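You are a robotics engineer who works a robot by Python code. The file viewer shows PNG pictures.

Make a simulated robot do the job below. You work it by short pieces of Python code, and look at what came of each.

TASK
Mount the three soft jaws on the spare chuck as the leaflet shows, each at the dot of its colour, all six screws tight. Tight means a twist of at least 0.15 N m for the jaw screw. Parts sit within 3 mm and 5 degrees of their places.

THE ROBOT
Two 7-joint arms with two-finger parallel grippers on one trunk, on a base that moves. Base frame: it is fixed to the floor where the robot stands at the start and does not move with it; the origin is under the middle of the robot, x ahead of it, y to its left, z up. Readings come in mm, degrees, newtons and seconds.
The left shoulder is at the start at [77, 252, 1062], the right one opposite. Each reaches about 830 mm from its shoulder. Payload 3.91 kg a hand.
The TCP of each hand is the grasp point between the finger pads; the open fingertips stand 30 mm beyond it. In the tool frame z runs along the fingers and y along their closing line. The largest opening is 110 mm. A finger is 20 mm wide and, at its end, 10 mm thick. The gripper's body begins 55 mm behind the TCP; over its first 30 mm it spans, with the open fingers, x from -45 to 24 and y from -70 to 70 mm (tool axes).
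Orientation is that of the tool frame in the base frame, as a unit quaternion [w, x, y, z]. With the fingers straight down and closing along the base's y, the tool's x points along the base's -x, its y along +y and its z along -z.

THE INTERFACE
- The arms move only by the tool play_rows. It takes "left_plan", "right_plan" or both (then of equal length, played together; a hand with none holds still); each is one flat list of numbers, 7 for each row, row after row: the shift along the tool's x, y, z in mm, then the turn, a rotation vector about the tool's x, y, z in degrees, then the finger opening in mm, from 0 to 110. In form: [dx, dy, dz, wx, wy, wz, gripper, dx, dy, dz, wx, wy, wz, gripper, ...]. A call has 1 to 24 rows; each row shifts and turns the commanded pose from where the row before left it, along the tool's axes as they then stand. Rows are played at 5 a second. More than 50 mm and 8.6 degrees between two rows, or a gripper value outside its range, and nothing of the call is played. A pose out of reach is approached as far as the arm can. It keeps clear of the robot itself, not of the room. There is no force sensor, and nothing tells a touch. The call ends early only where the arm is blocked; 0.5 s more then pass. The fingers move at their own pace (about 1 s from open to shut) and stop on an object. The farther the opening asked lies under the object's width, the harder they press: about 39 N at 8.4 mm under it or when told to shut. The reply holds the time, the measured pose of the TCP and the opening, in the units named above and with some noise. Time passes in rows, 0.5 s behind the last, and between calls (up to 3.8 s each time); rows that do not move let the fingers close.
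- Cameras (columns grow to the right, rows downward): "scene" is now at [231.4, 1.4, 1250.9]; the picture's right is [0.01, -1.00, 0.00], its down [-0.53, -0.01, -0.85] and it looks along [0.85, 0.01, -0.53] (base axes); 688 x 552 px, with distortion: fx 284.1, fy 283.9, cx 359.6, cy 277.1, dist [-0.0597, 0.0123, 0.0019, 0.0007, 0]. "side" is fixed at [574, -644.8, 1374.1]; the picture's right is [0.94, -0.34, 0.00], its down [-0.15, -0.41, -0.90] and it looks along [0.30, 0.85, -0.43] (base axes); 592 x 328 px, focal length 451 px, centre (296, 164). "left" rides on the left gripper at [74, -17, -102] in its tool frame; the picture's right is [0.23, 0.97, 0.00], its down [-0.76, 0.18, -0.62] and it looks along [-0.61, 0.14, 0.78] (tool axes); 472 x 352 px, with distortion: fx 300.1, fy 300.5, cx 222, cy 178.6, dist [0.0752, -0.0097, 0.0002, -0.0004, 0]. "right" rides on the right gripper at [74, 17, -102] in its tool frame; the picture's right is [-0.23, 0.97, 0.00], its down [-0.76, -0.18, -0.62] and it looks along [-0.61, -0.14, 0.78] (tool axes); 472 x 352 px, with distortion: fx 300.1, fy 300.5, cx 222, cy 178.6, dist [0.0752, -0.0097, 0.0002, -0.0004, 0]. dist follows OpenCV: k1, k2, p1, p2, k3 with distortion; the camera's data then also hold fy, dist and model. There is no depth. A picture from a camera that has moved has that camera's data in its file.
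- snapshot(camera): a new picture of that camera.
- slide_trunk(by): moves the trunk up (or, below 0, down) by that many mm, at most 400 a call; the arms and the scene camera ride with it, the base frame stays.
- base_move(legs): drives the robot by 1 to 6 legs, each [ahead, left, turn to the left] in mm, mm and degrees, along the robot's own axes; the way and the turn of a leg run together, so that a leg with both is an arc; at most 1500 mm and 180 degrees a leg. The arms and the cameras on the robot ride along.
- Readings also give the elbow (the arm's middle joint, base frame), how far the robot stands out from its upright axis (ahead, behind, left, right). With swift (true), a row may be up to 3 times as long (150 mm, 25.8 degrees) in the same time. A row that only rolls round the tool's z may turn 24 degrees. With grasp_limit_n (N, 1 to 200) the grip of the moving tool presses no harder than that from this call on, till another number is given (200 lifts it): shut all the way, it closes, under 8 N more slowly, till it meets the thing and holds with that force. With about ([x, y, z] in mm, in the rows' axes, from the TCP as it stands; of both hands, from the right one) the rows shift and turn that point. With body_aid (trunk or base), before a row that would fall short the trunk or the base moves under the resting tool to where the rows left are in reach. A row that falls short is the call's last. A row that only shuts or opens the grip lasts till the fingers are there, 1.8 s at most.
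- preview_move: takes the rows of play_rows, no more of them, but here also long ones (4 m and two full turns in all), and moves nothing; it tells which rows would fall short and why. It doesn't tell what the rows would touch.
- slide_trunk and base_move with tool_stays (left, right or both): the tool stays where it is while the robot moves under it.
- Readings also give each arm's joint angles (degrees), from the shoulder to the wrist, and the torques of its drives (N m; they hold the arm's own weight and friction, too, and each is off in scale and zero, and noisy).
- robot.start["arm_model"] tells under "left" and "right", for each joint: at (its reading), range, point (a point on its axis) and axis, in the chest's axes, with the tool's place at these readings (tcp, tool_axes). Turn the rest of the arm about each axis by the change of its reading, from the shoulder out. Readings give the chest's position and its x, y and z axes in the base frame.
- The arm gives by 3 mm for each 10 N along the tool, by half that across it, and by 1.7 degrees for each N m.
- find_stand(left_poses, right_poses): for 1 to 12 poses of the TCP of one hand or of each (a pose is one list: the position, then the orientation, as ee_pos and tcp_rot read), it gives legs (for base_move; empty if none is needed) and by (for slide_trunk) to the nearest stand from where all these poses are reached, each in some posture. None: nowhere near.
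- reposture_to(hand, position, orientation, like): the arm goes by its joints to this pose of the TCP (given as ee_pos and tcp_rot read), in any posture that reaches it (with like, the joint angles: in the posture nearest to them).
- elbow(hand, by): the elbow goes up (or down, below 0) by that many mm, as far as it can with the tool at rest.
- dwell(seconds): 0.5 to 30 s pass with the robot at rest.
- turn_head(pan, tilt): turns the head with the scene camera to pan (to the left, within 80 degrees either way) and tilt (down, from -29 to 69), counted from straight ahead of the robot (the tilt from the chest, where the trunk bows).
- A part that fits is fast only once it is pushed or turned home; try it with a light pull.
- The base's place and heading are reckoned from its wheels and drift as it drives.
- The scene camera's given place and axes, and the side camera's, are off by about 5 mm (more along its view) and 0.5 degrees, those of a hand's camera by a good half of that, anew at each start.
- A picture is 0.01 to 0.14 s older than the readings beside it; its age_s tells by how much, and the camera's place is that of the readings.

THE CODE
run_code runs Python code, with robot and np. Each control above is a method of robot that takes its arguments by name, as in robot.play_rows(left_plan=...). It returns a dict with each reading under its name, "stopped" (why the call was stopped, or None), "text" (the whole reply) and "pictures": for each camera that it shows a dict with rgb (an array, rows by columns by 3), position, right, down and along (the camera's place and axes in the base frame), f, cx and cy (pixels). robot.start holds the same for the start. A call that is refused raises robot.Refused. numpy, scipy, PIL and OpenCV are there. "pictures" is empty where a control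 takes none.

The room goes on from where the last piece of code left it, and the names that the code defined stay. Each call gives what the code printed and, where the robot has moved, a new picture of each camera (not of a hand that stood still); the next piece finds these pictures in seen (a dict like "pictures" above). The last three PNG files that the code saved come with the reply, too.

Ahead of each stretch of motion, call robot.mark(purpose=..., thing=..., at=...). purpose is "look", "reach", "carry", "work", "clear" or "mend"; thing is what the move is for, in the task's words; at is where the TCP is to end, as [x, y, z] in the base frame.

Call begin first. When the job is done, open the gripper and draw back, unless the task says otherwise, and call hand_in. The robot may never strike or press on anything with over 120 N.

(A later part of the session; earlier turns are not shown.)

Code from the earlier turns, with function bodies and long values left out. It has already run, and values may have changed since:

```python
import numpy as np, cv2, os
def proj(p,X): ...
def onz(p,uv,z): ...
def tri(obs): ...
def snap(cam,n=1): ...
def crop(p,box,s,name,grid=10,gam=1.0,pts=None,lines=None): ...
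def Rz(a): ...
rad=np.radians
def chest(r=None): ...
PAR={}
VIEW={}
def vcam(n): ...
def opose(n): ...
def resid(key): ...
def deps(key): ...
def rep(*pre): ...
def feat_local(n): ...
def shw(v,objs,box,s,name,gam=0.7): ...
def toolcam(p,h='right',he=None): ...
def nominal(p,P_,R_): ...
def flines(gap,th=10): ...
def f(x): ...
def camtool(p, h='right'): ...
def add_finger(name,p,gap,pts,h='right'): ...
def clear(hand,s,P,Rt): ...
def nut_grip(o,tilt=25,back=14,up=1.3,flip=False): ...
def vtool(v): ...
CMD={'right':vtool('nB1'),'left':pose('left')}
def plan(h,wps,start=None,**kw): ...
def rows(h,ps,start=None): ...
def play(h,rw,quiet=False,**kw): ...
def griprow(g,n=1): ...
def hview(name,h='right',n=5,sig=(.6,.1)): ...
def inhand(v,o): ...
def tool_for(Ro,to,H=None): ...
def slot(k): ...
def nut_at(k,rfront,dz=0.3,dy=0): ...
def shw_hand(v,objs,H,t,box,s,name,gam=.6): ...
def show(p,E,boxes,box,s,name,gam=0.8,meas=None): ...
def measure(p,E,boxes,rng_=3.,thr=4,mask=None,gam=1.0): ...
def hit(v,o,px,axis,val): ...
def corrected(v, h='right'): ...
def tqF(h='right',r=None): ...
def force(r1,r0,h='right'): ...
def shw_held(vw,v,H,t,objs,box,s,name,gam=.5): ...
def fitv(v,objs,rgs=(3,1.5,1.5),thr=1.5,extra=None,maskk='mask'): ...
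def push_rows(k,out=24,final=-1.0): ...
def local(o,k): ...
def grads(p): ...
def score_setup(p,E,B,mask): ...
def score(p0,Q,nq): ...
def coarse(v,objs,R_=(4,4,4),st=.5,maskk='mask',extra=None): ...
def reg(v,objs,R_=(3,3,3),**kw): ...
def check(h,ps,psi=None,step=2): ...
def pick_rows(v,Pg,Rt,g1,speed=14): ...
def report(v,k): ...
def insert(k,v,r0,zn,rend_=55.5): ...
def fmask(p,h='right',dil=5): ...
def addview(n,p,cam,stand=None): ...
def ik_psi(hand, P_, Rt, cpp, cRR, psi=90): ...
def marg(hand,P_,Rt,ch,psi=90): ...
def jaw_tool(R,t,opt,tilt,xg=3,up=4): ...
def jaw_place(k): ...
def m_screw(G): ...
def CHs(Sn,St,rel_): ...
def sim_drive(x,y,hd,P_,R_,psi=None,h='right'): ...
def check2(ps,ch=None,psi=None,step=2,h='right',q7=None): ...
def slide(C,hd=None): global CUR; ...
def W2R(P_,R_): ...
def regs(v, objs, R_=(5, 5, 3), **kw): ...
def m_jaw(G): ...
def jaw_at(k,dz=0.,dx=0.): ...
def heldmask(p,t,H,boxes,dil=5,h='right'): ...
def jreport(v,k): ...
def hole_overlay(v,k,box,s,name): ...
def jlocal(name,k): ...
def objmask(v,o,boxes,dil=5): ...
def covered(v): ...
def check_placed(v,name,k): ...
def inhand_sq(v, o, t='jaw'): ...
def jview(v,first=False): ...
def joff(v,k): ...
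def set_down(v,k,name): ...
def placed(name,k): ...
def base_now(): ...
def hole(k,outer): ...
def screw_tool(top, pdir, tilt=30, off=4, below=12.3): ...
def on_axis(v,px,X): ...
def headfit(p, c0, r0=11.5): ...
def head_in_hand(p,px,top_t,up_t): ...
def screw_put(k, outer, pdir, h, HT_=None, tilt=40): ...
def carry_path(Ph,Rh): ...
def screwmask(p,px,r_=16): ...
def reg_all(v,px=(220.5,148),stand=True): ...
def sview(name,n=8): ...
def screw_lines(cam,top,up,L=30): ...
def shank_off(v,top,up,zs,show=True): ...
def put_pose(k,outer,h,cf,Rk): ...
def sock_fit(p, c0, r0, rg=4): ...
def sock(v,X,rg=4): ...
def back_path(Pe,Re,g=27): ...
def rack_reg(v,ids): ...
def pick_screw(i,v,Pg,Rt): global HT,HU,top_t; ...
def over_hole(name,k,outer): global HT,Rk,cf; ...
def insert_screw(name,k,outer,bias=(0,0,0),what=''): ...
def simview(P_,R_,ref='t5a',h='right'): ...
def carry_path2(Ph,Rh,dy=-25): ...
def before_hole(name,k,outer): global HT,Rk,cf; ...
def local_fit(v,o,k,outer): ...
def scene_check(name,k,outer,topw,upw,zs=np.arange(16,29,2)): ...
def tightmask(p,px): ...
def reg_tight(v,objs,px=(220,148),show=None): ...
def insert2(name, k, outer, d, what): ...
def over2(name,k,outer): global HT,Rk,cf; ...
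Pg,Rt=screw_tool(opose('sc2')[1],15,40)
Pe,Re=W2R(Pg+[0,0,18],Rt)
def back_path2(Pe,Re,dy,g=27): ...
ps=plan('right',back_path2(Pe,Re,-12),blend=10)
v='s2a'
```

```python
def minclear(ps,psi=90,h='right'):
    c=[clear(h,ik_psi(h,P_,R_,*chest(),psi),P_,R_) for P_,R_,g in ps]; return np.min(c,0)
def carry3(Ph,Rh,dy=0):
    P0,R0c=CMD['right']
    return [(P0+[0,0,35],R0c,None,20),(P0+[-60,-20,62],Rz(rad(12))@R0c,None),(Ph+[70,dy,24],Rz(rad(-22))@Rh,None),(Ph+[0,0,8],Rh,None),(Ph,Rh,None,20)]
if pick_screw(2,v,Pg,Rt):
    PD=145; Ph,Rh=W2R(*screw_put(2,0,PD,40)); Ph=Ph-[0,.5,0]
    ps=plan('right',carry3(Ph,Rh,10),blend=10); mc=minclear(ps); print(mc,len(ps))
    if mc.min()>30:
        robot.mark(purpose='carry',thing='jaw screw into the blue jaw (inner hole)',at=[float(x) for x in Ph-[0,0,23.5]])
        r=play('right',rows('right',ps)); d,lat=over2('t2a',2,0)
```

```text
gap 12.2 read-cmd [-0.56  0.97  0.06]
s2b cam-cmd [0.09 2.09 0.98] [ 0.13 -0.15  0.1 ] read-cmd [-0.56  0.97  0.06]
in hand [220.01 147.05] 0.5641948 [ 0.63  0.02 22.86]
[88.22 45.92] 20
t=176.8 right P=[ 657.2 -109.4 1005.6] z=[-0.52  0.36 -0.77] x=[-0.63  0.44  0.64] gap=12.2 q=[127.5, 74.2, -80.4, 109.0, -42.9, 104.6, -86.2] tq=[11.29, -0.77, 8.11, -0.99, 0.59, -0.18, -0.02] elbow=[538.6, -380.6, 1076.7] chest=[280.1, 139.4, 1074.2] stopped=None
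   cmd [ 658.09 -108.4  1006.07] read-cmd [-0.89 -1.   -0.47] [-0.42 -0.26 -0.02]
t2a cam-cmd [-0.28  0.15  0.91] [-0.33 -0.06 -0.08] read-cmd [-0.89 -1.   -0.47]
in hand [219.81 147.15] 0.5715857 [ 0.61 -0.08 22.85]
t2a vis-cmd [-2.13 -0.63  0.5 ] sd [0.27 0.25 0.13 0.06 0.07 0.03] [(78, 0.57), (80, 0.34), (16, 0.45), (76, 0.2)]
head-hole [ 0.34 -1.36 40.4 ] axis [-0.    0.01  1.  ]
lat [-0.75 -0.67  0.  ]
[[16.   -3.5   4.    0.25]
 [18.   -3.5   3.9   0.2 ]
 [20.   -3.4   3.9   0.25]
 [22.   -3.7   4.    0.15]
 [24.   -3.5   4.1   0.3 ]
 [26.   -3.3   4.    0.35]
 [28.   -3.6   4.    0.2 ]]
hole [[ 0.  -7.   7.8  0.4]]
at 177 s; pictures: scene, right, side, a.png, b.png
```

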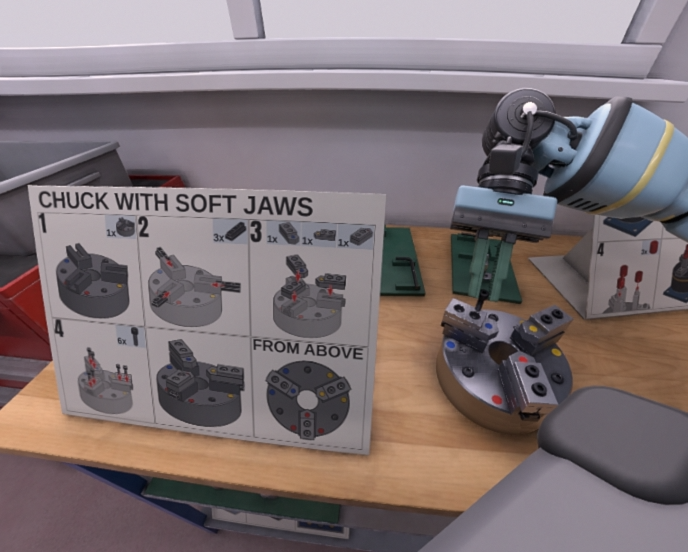

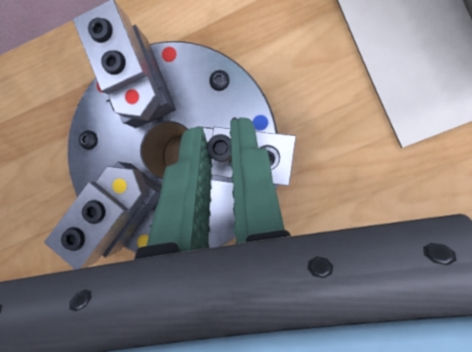

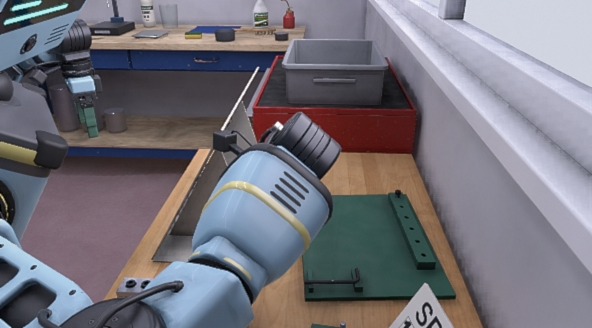

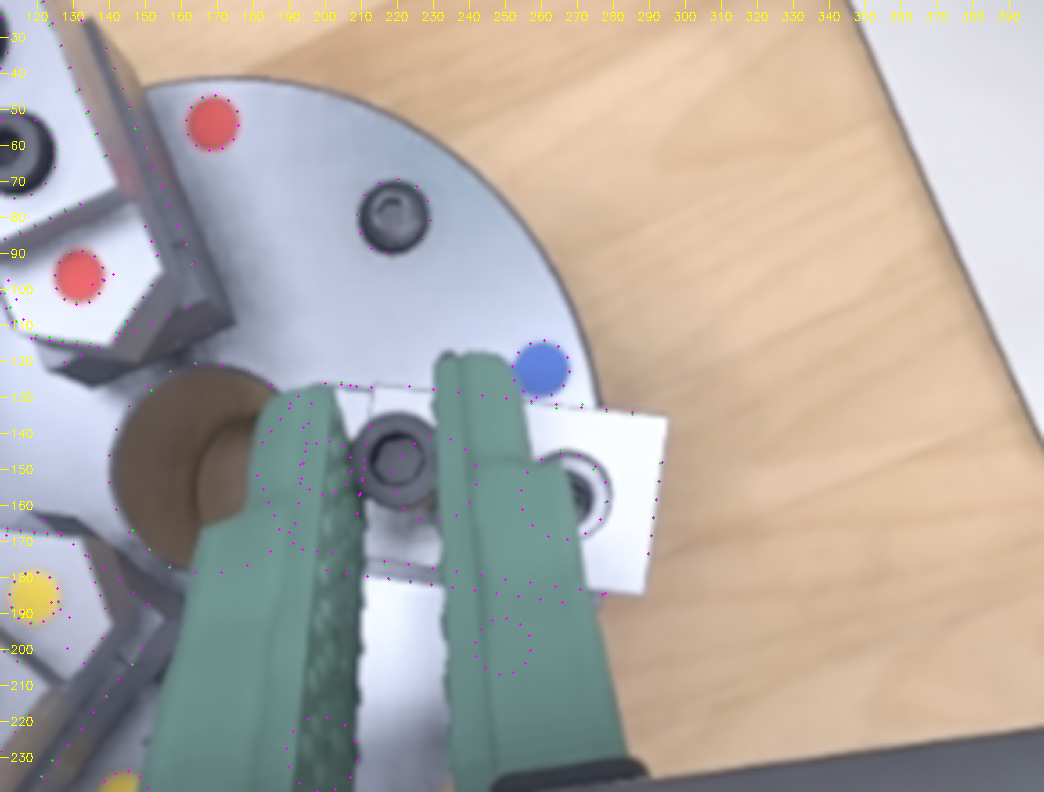

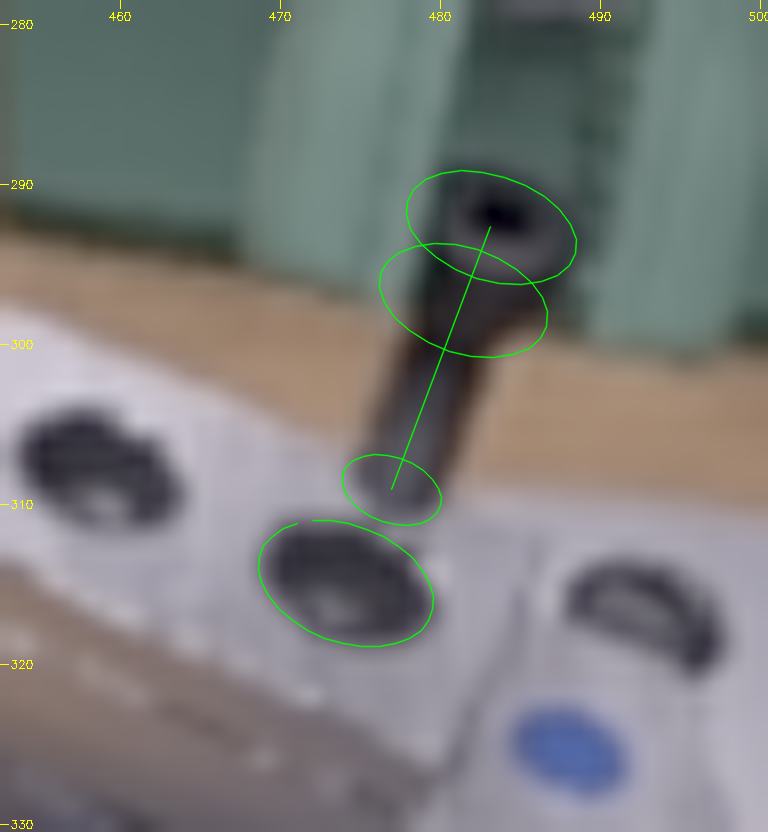

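```python
insert2('t2',2,0,np.array([.4,-1.45,40.4]),'jaw screw in the blue jaw (inner hole)')
```

```text
t2b cam-cmd [-0.07 -0.3   1.6 ] [-0.22 -0.03 -0.23] read-cmd [ 0.51 -0.45 -0.07]
t2b vis-cmd [-1.81 -0.39  0.44] sd [0.21 0.18 0.11 0.05 0.06 0.02] [(66, 0.79), (72, 0.31), (30, 0.5), (86, 0.21)]
F [-1.69 -1.2   0.36] head-hole [ 0.29  0.35 16.24] slip [-0.01  0.05 -0.01]
t2c cam-cmd [-1.3   1.04  1.47] [-0.3  -0.16  0.38] read-cmd [0.21 1.35 0.83]
t2c vis-cmd [-2.75  0.05  0.47] sd [0.21 0.19 0.11 0.05 0.06 0.03] [(67, 0.71), (72, 0.31), (24, 0.46), (93, 0.19)]
released
at 179 s; pictures: scene, right, side, a.png, b.png
```

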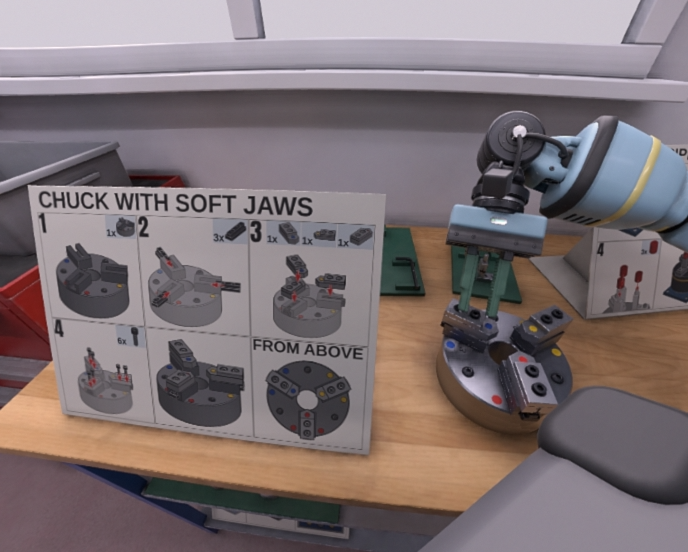

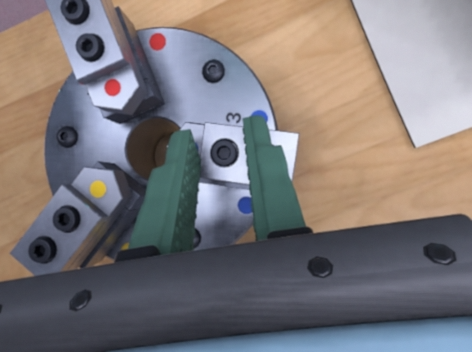

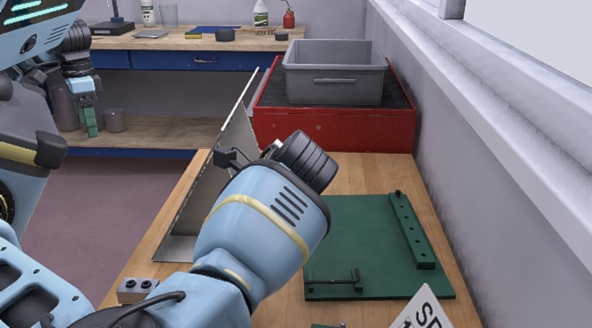

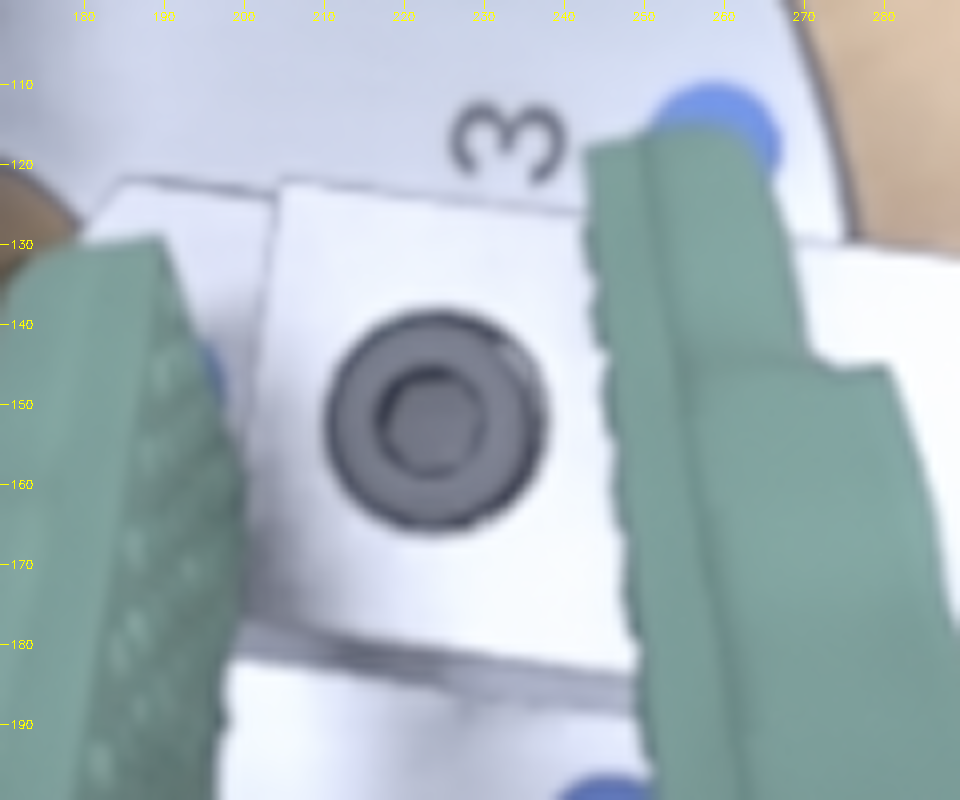

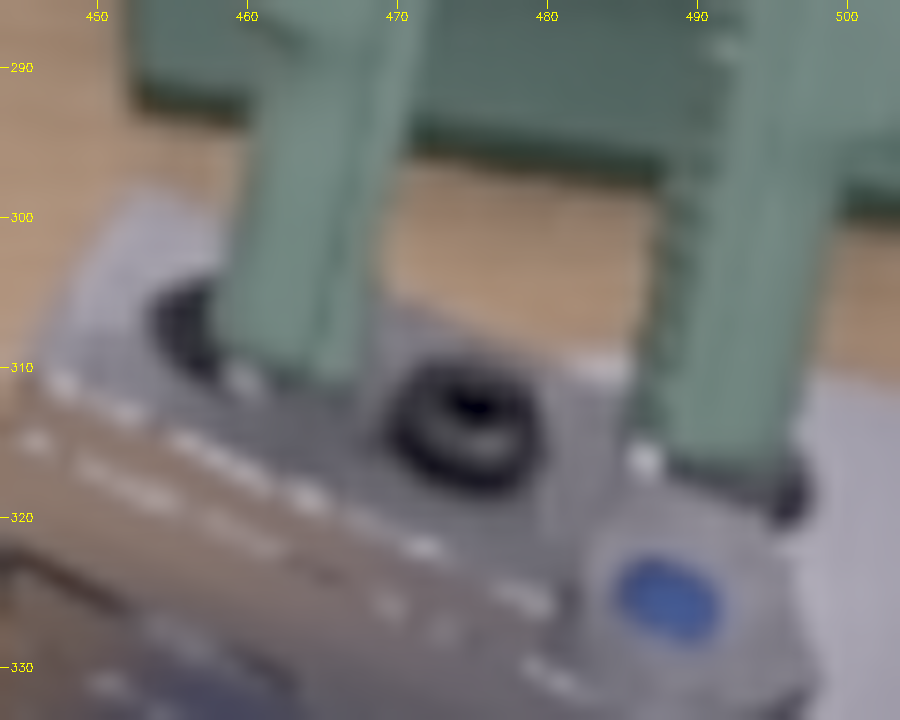

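```python
Pg,Rt=screw_tool(opose('sc1')[1],18,40); Pe,Re=W2R(Pg+[0,0,18],Rt); Pe=Pe+[.5,-.8,0]
ps=plan('right',back_path2(Pe,Re,5),blend=10); print(len(ps)); check2(ps,step=3,psi=88); mc=minclear(ps,88); print(mc)
if mc.min()>35:
    robot.mark(purpose='reach',thing='jaw screw for the blue jaw (outer hole)',at=[float(x) for x in W2R(Pg,Rt)[0]])
    r=play('right',rows('right',ps))
    v='s1a'; p=hview(v,sig=(.8,.12)); rack_reg(v,[1])
    print(corrected(v)(Pg,Rt)[0]-CMD['right'][0])
```

```text
19
[ 659. -107.  992.] [ 152   74 -112  110  -40   98  -93] [103.  82.] 
[ 740.  -94. 1022.] [ 151   68 -109   95  -39   92  -83] [89. 86.] 
[ 806.  -51. 1009.] [ 143   64 -103   92  -45   77  -64] [96. 78.] 
[872.  -8. 997.] [137  58 -98  89 -58  62 -39] [100.  82.] 
[938.  35. 985.] [133  48 -95  83 -79  54  -7] [104.  82.] 
[1009.   78.  968.] [129  33 -92  68 -99  55  21] [82. 56.] 
[1069.   95.  926.] [ 124   18  -92   41 -103   52   23] [63. 56.] 
[63.46 52.49]
t=183.2 right P=[1068.3   96.5  924.7] z=[ 0.61  0.2  -0.76] x=[0.73 0.24 0.64] gap=27.2 q=[127.5, 17.1, -102.6, 41.2, -93.7, 48.8, 23.9] tq=[24.69, 0.05, 5.64, -1.63, -0.31, -0.73, -0.01] elbow=[686.4, -97.9, 1087.1] chest=[280.0, 139.2, 1071.0] stopped=None
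   cmd [1069.46   95.19  925.58] read-cmd [-1.16  1.31 -0.88] [-0.14 -0.2   0.24]
s1a cam-cmd [-0.29  0.95  0.53] [-0.15 -0.26  0.16] read-cmd [-1.16  1.31 -0.88]
1 [224.96 148.35] 7.0 0.53 | 
vis-cmd [-3.77  0.42 -0.2 ] [-0.14 -0.2   0.1 ]
[  1.07  -0.05 -17.8 ]
at 183 s; pictures: scene, right, side, a.png
```

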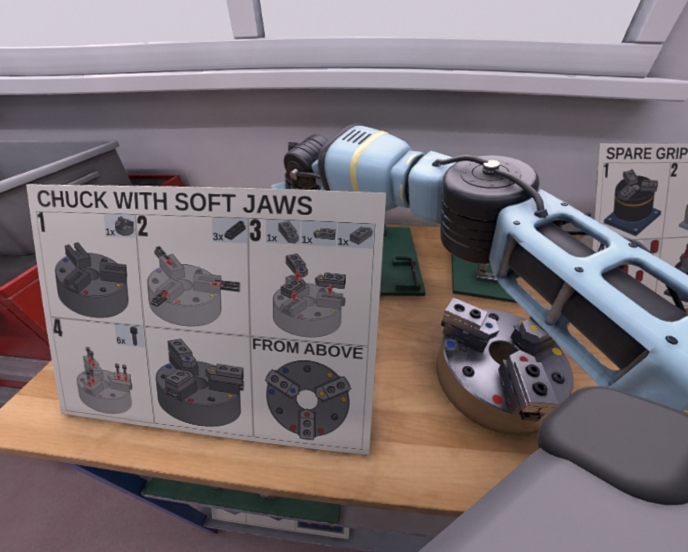

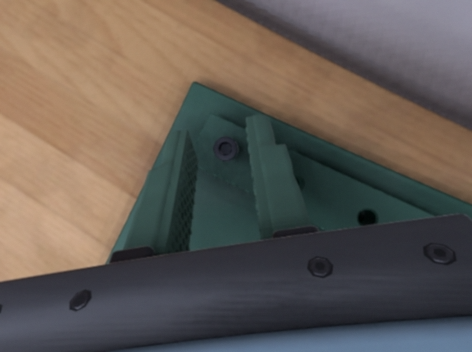

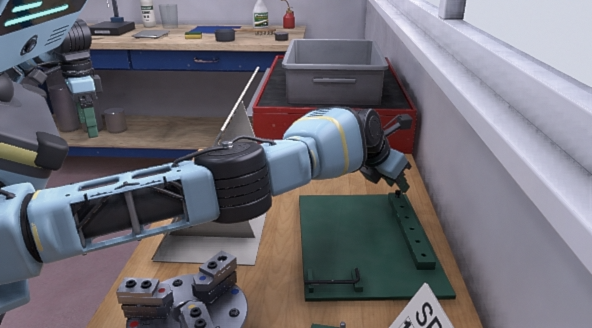

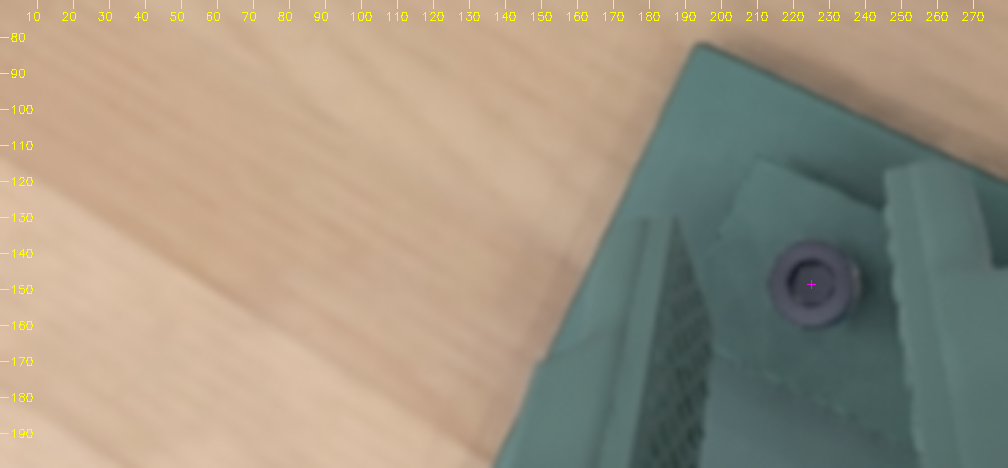

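```python
if pick_screw(1,v,Pg,Rt):
    PD=145; Ph,Rh=corrected('t2a')(*screw_put(2,1,PD,40))
    ps=plan('right',carry3(Ph,Rh,10),blend=10); mc=minclear(ps); print(mc,len(ps))
    if mc.min()>30:
        robot.mark(purpose='carry',thing='jaw screw into the blue jaw (outer hole)',at=[float(x) for x in Ph-[0,0,23.5]])
        r=play('right',rows('right',ps)); d,lat=over2('t1a',2,1); print('local',local_fit('t1a','JB',2,1))
```

```text
gap 12.4 read-cmd [-1.83  0.57 -0.28]
s1b cam-cmd [-0.46 -0.39  1.72] [-0.24 -0.04  0.28] read-cmd [-1.83  0.57 -0.28]
in hand [219.81 145.65] 0.5769022 [ 1.15  0.04 23.3 ]
[61.04 46.05] 20
t=189.1 right P=[ 674.9  -95.1 1007.6] z=[-0.53  0.37 -0.76] x=[-0.63  0.43  0.65] gap=12.3 q=[127.5, 70.4, -81.8, 105.0, -43.1, 103.9, -87.4] tq=[12.31, -0.88, 8.5, -1.03, 0.55, -0.1, -0.01] elbow=[554.7, -368.3, 1082.3] chest=[279.3, 137.7, 1074.4] stopped=None
   cmd [ 676.    -94.51 1005.57] read-cmd [-1.1  -0.59  2.03] [0.02 0.14 0.26]
t1a cam-cmd [-0.46 -0.3   0.34] [0.05 0.25 0.28] read-cmd [-1.1  -0.59  2.03]
in hand [219.71 146.05] 0.56407154 [ 1.01 -0.04 23.19]
t1a vis-cmd [-2.28 -0.54  0.46] sd [0.23 0.21 0.14 0.05 0.06 0.03] [(82, 0.58), (81, 0.24), (38, 0.3), (98, 0.21)]
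head-hole [-0.19 -0.02 40.11] axis [ 0.01 -0.01  1.  ]
lat [-0.7  -0.72 -0.  ]
[[16.   -3.5   3.7   0.1 ]
 [18.   -3.7   3.8   0.05]
 [20.   -3.6   4.    0.2 ]
 [22.   -3.4   4.1   0.35]
 [24.   -3.4   3.9   0.25]
 [26.   -3.6   4.1   0.25]
 [28.   -3.3   3.9   0.3 ]]
hole [[ 0.  -7.4  7.4 -0. ]]
local [ 0.19 -0.12  0.02]
at 189 s; pictures: scene, right, side, a.png, b.png
```

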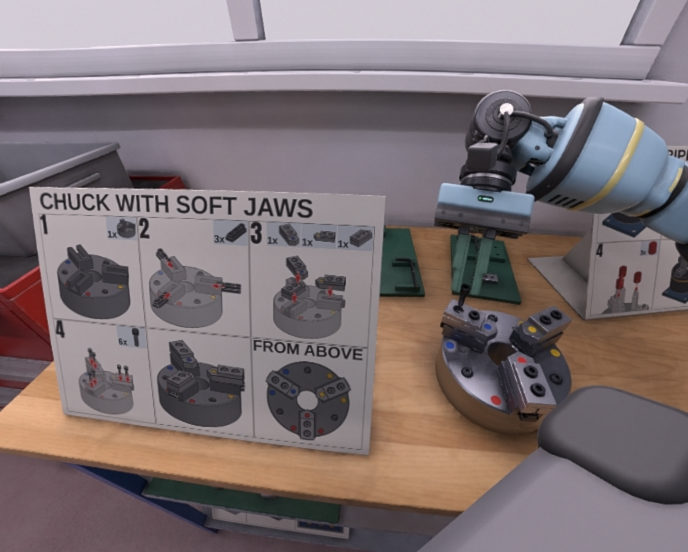

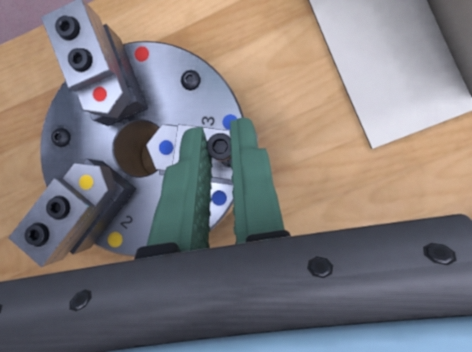

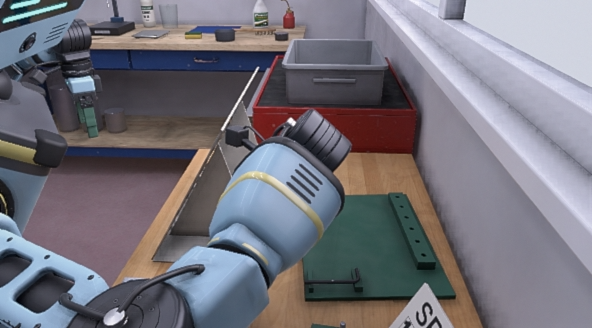

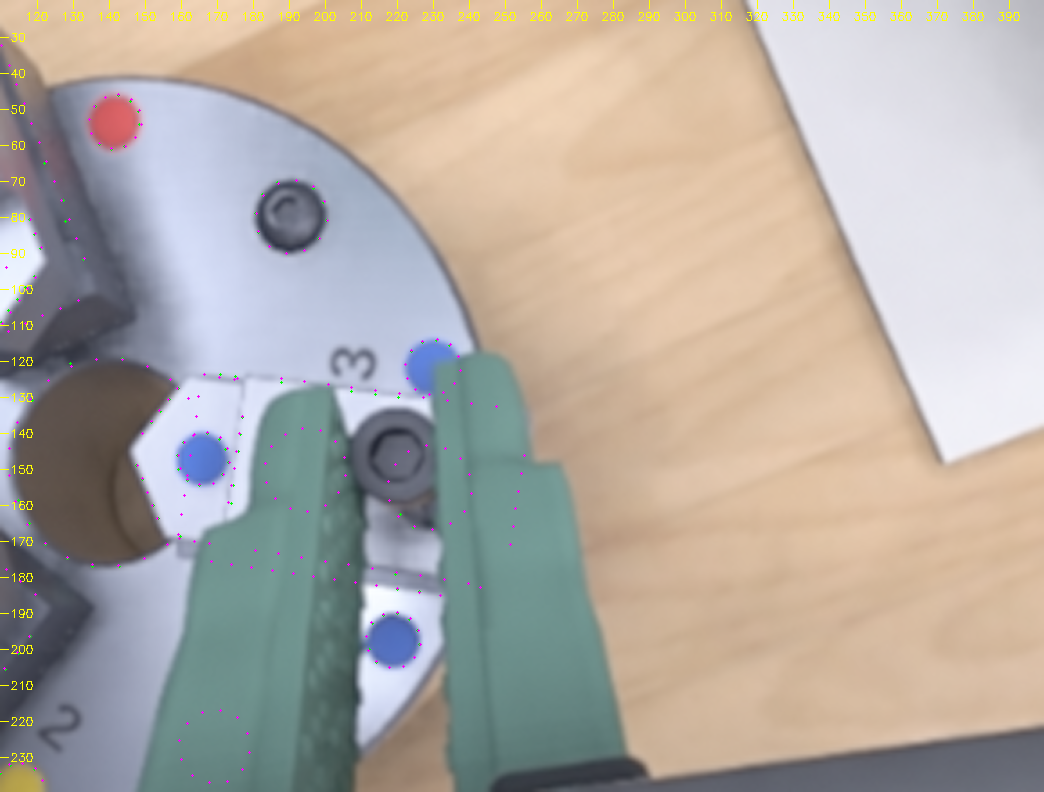

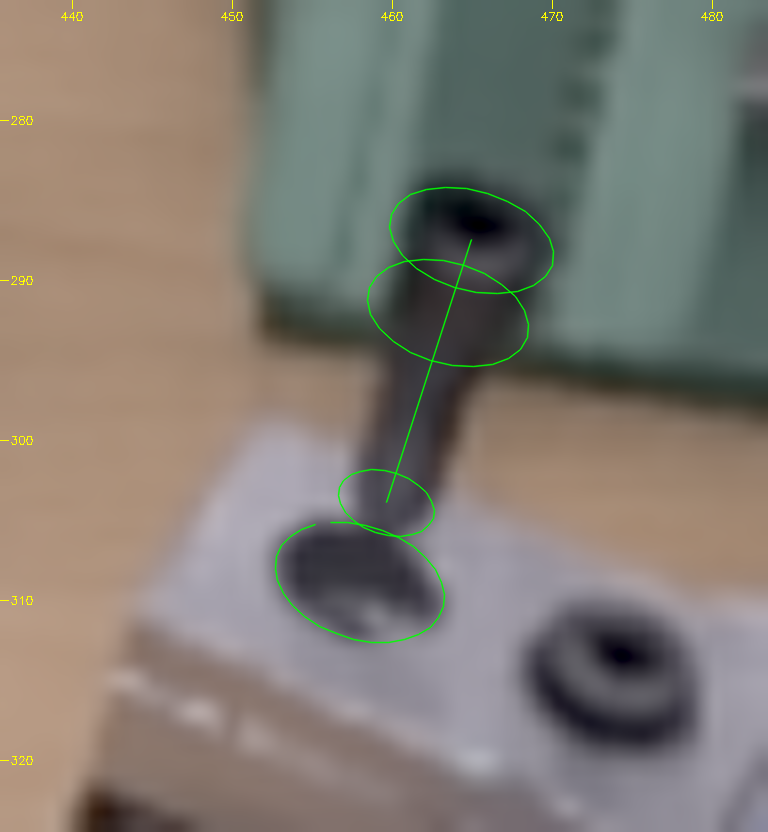

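```python
insert2('t1',2,1,np.array([-.4,0,40.1]),'jaw screw in the blue jaw (outer hole)')
```

```text
t1b cam-cmd [ 0.02 -0.01  0.41] [0.02 0.15 0.11] read-cmd [ 0.1  -1.69  0.23]
t1b vis-cmd [-2.03 -0.5   0.82] sd [0.2  0.19 0.13 0.05 0.06 0.03] [(63, 0.61), (64, 0.33), (48, 0.43), (101, 0.23)]
F [-1.39 -0.9  -0.41] head-hole [ 0.48  0.02 16.65] slip [0.04 0.01 0.03]
t1c cam-cmd [-0.04 -0.02  0.31] [0.01 0.13 0.11] read-cmd [ 0.1  -1.69  0.13]
t1c vis-cmd [-2.12 -0.6   0.69] sd [0.2  0.17 0.13 0.05 0.06 0.02] [(64, 0.66), (62, 0.33), (43, 0.37), (111, 0.21)]
released
at 191 s; pictures: scene, right, side, a.png, b.png
```

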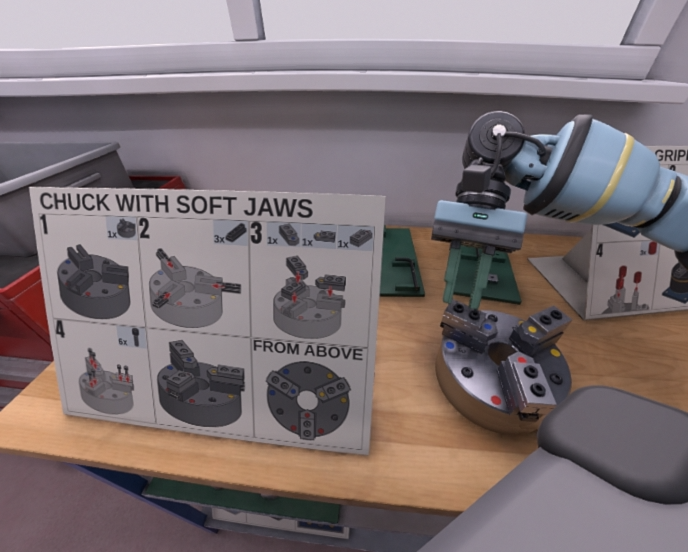

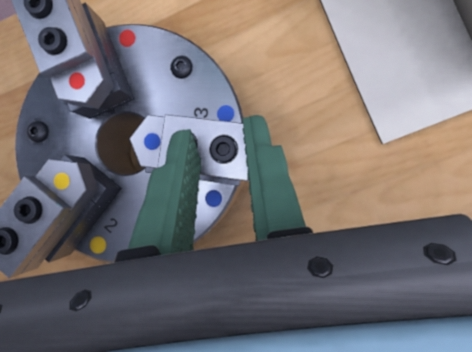

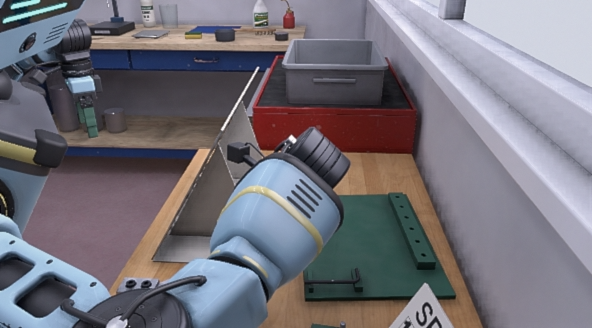

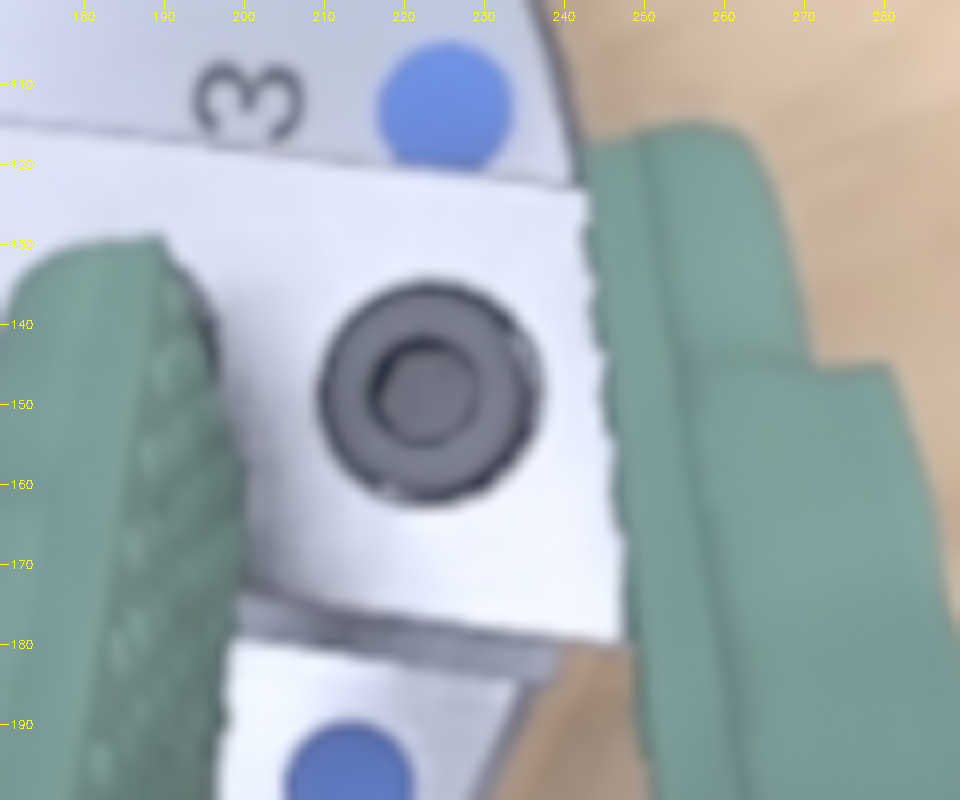

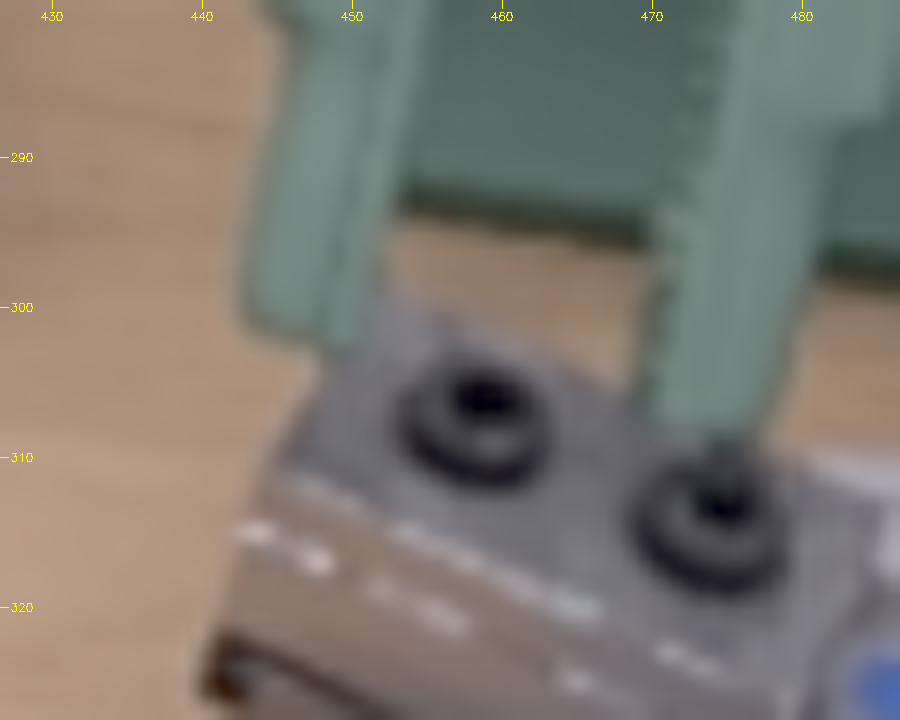

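```python
K3=np.array([(787,-94,877),(829,-105,877),(872,-119,877),(884,-91,877)],float)
for n,p in VIEW.items():
    if 'v_'+n not in PAR or p.get('cam') not in('right',): continue
    if p.get('stand') is None: continue
    c=vcam(n); dz=(K3-c['position'])@c['along']
    if dz.min()<50: continue
    q=proj(c,K3); vis=[(0<=a[0]<472 and 0<=a[1]<352 and not p['mask'][int(a[1]),int(a[0])]) for a in q]
    if sum(vis)>=2: print(n,vis,np.round(q).astype(int).tolist(),round(dz.mean()))
```

```text
m1 [True, True, True, True] [[87, 16], [129, 87], [154, 136], [194, 132]] 200
nB1 [np.False_, True, True, False] [[-79, 64], [43, 126], [113, 164], [156, 151]] 158
nB2 [np.False_, True, True, False] [[-113, 120], [30, 172], [108, 203], [154, 190]] 145
iB1 [True, True, True, True] [[107, 142], [85, 169], [64, 191], [99, 199]] 247
iB1b [True, True, True, True] [[115, 150], [93, 175], [71, 195], [104, 203]] 256
iB1c [True, True, True, True] [[131, 166], [108, 187], [86, 204], [115, 211]] 278
iB5 [True, True, True, True] [[129, 164], [106, 185], [84, 202], [114, 209]] 276
k0 [True, False, True, True] [[241, 163], [286, 129], [342, 90], [324, 49]] 220
at 191 s; pictures: none, as the robot has not moved
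```

```python
crop(VIEW['m1'],(60,0,230,170),6,'a.png',gam=.55)
crop(VIEW['k0'],(210,25,380,195),6,'b.png',gam=.55)
crop(VIEW['nB1'],(0,80,200,210),5.5,'c.png',gam=.55)
```

```text
at 191 s; pictures: a.png, b.png, c.png
```

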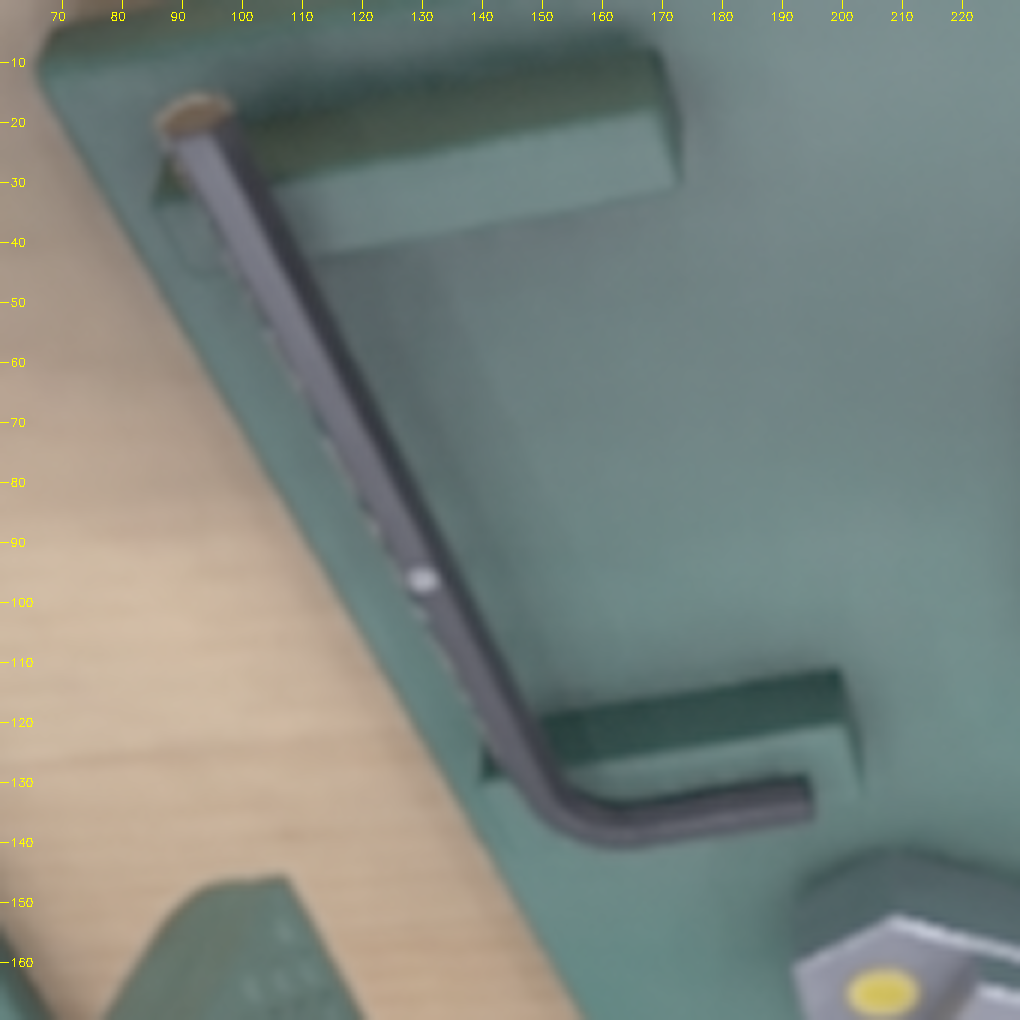

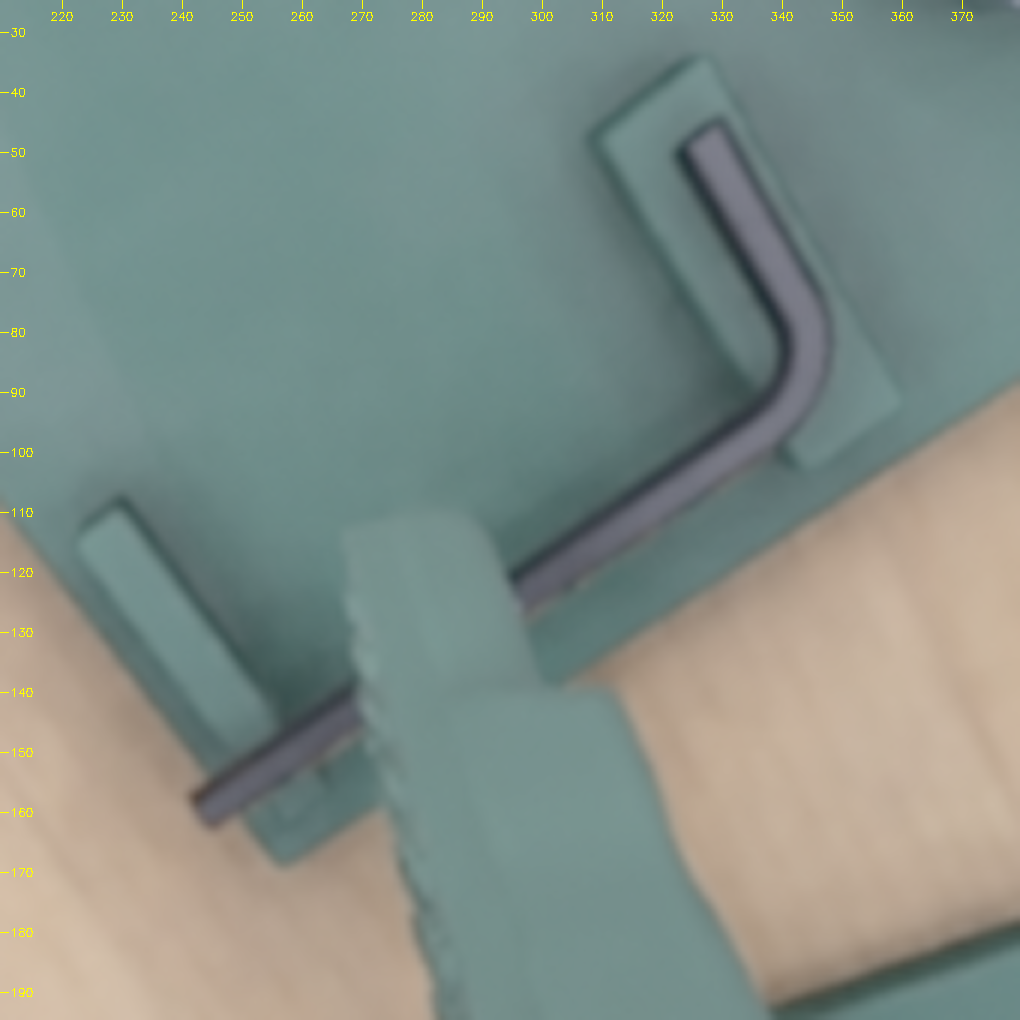

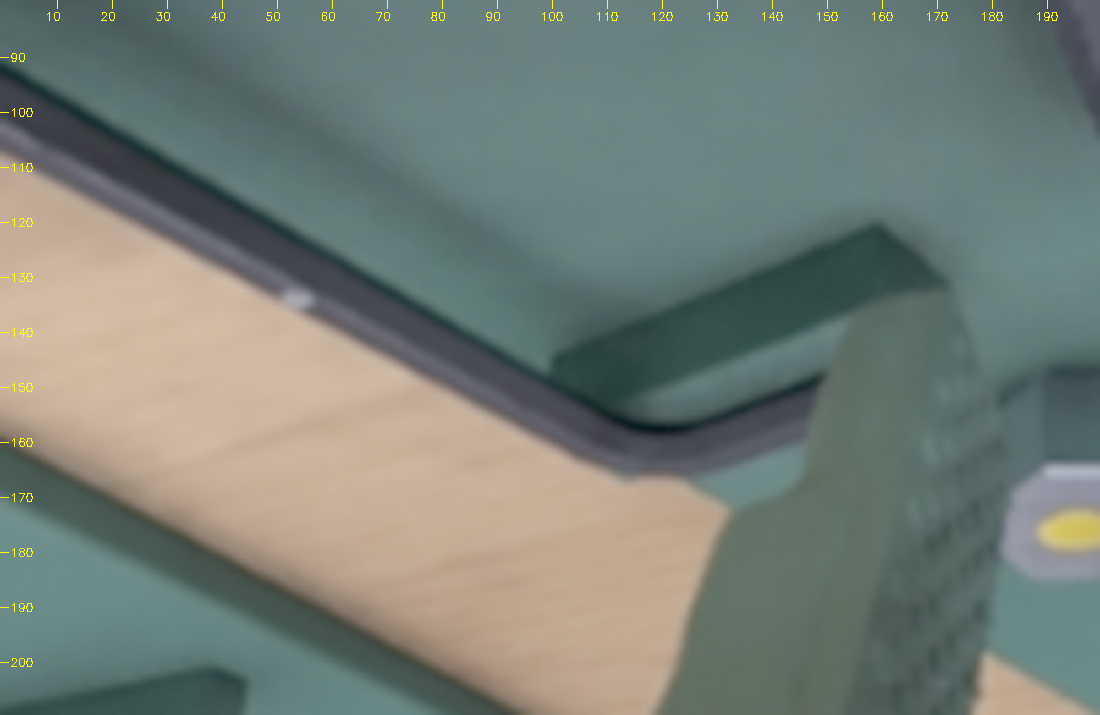

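```python
T=lambda *o:print(tri([(vcam(a),b) for a,b in o]))
T(('m1',(92.2,19.0)),('k0',(243.2,160.3)))
T(('m1',(194.8,132.5)),('k0',(326.2,46.8)))
T(('m1',(168,17.5)),('k0',(223,115)))
T(('m1',(173.3,30.3)),('k0',(229,110)))
T(('m1',(200.5,120)),('k0',(309.5,47.5)),('nB1',(171.5,131)))
print(onz(vcam('m1'),[(169,7),(199.5,111)],860.9))
sd=snap('side',8); crop(sd,(296,255,376,305),13,'a.png',gam=.55)
crop(VIEW['iB1'],(45,125,135,215),11,'b.png',gam=.55)
print(onz(vcam('k0'),[(243.2,160.3),(264,146),(300,122),(330,102),(344.5,83),(326.2,46.8),(339,69)],878))
```

```text
(array([789.62, -93.78, 875.59]), [array([-0.3,  0. ]), array([-0.1, -0.2])])
(array([886.23, -91.57, 874.92]), [array([ 0.1, -0. ]), array([0. , 0.1])])
(array([808.77, -60.82, 870.88]), [array([ 0.2, -0. ]), array([0.1, 0.1])])
(array([814.89, -62.02, 872.49]), [array([-0.4,  0.1]), array([-0.1, -0.2])])
(array([883.6 , -82.87, 867.57]), [array([ 2.2, -0.8]), array([ 1.6, -4.9]), array([-7.6,  0.5])])
[[808.48 -60.43 860.9 ]
 [880.63 -83.79 860.9 ]]
[[ 790.22  -93.39  878.  ]
 [ 808.89  -99.46  878.  ]
 [ 838.52 -109.62  878.  ]
 [ 861.21 -117.4   878.  ]
 [ 876.02 -116.59  878.  ]
 [ 885.81  -90.89  878.  ]
 [ 880.5  -107.25  878.  ]]
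at 191 s; pictures: a.png, b.png
```

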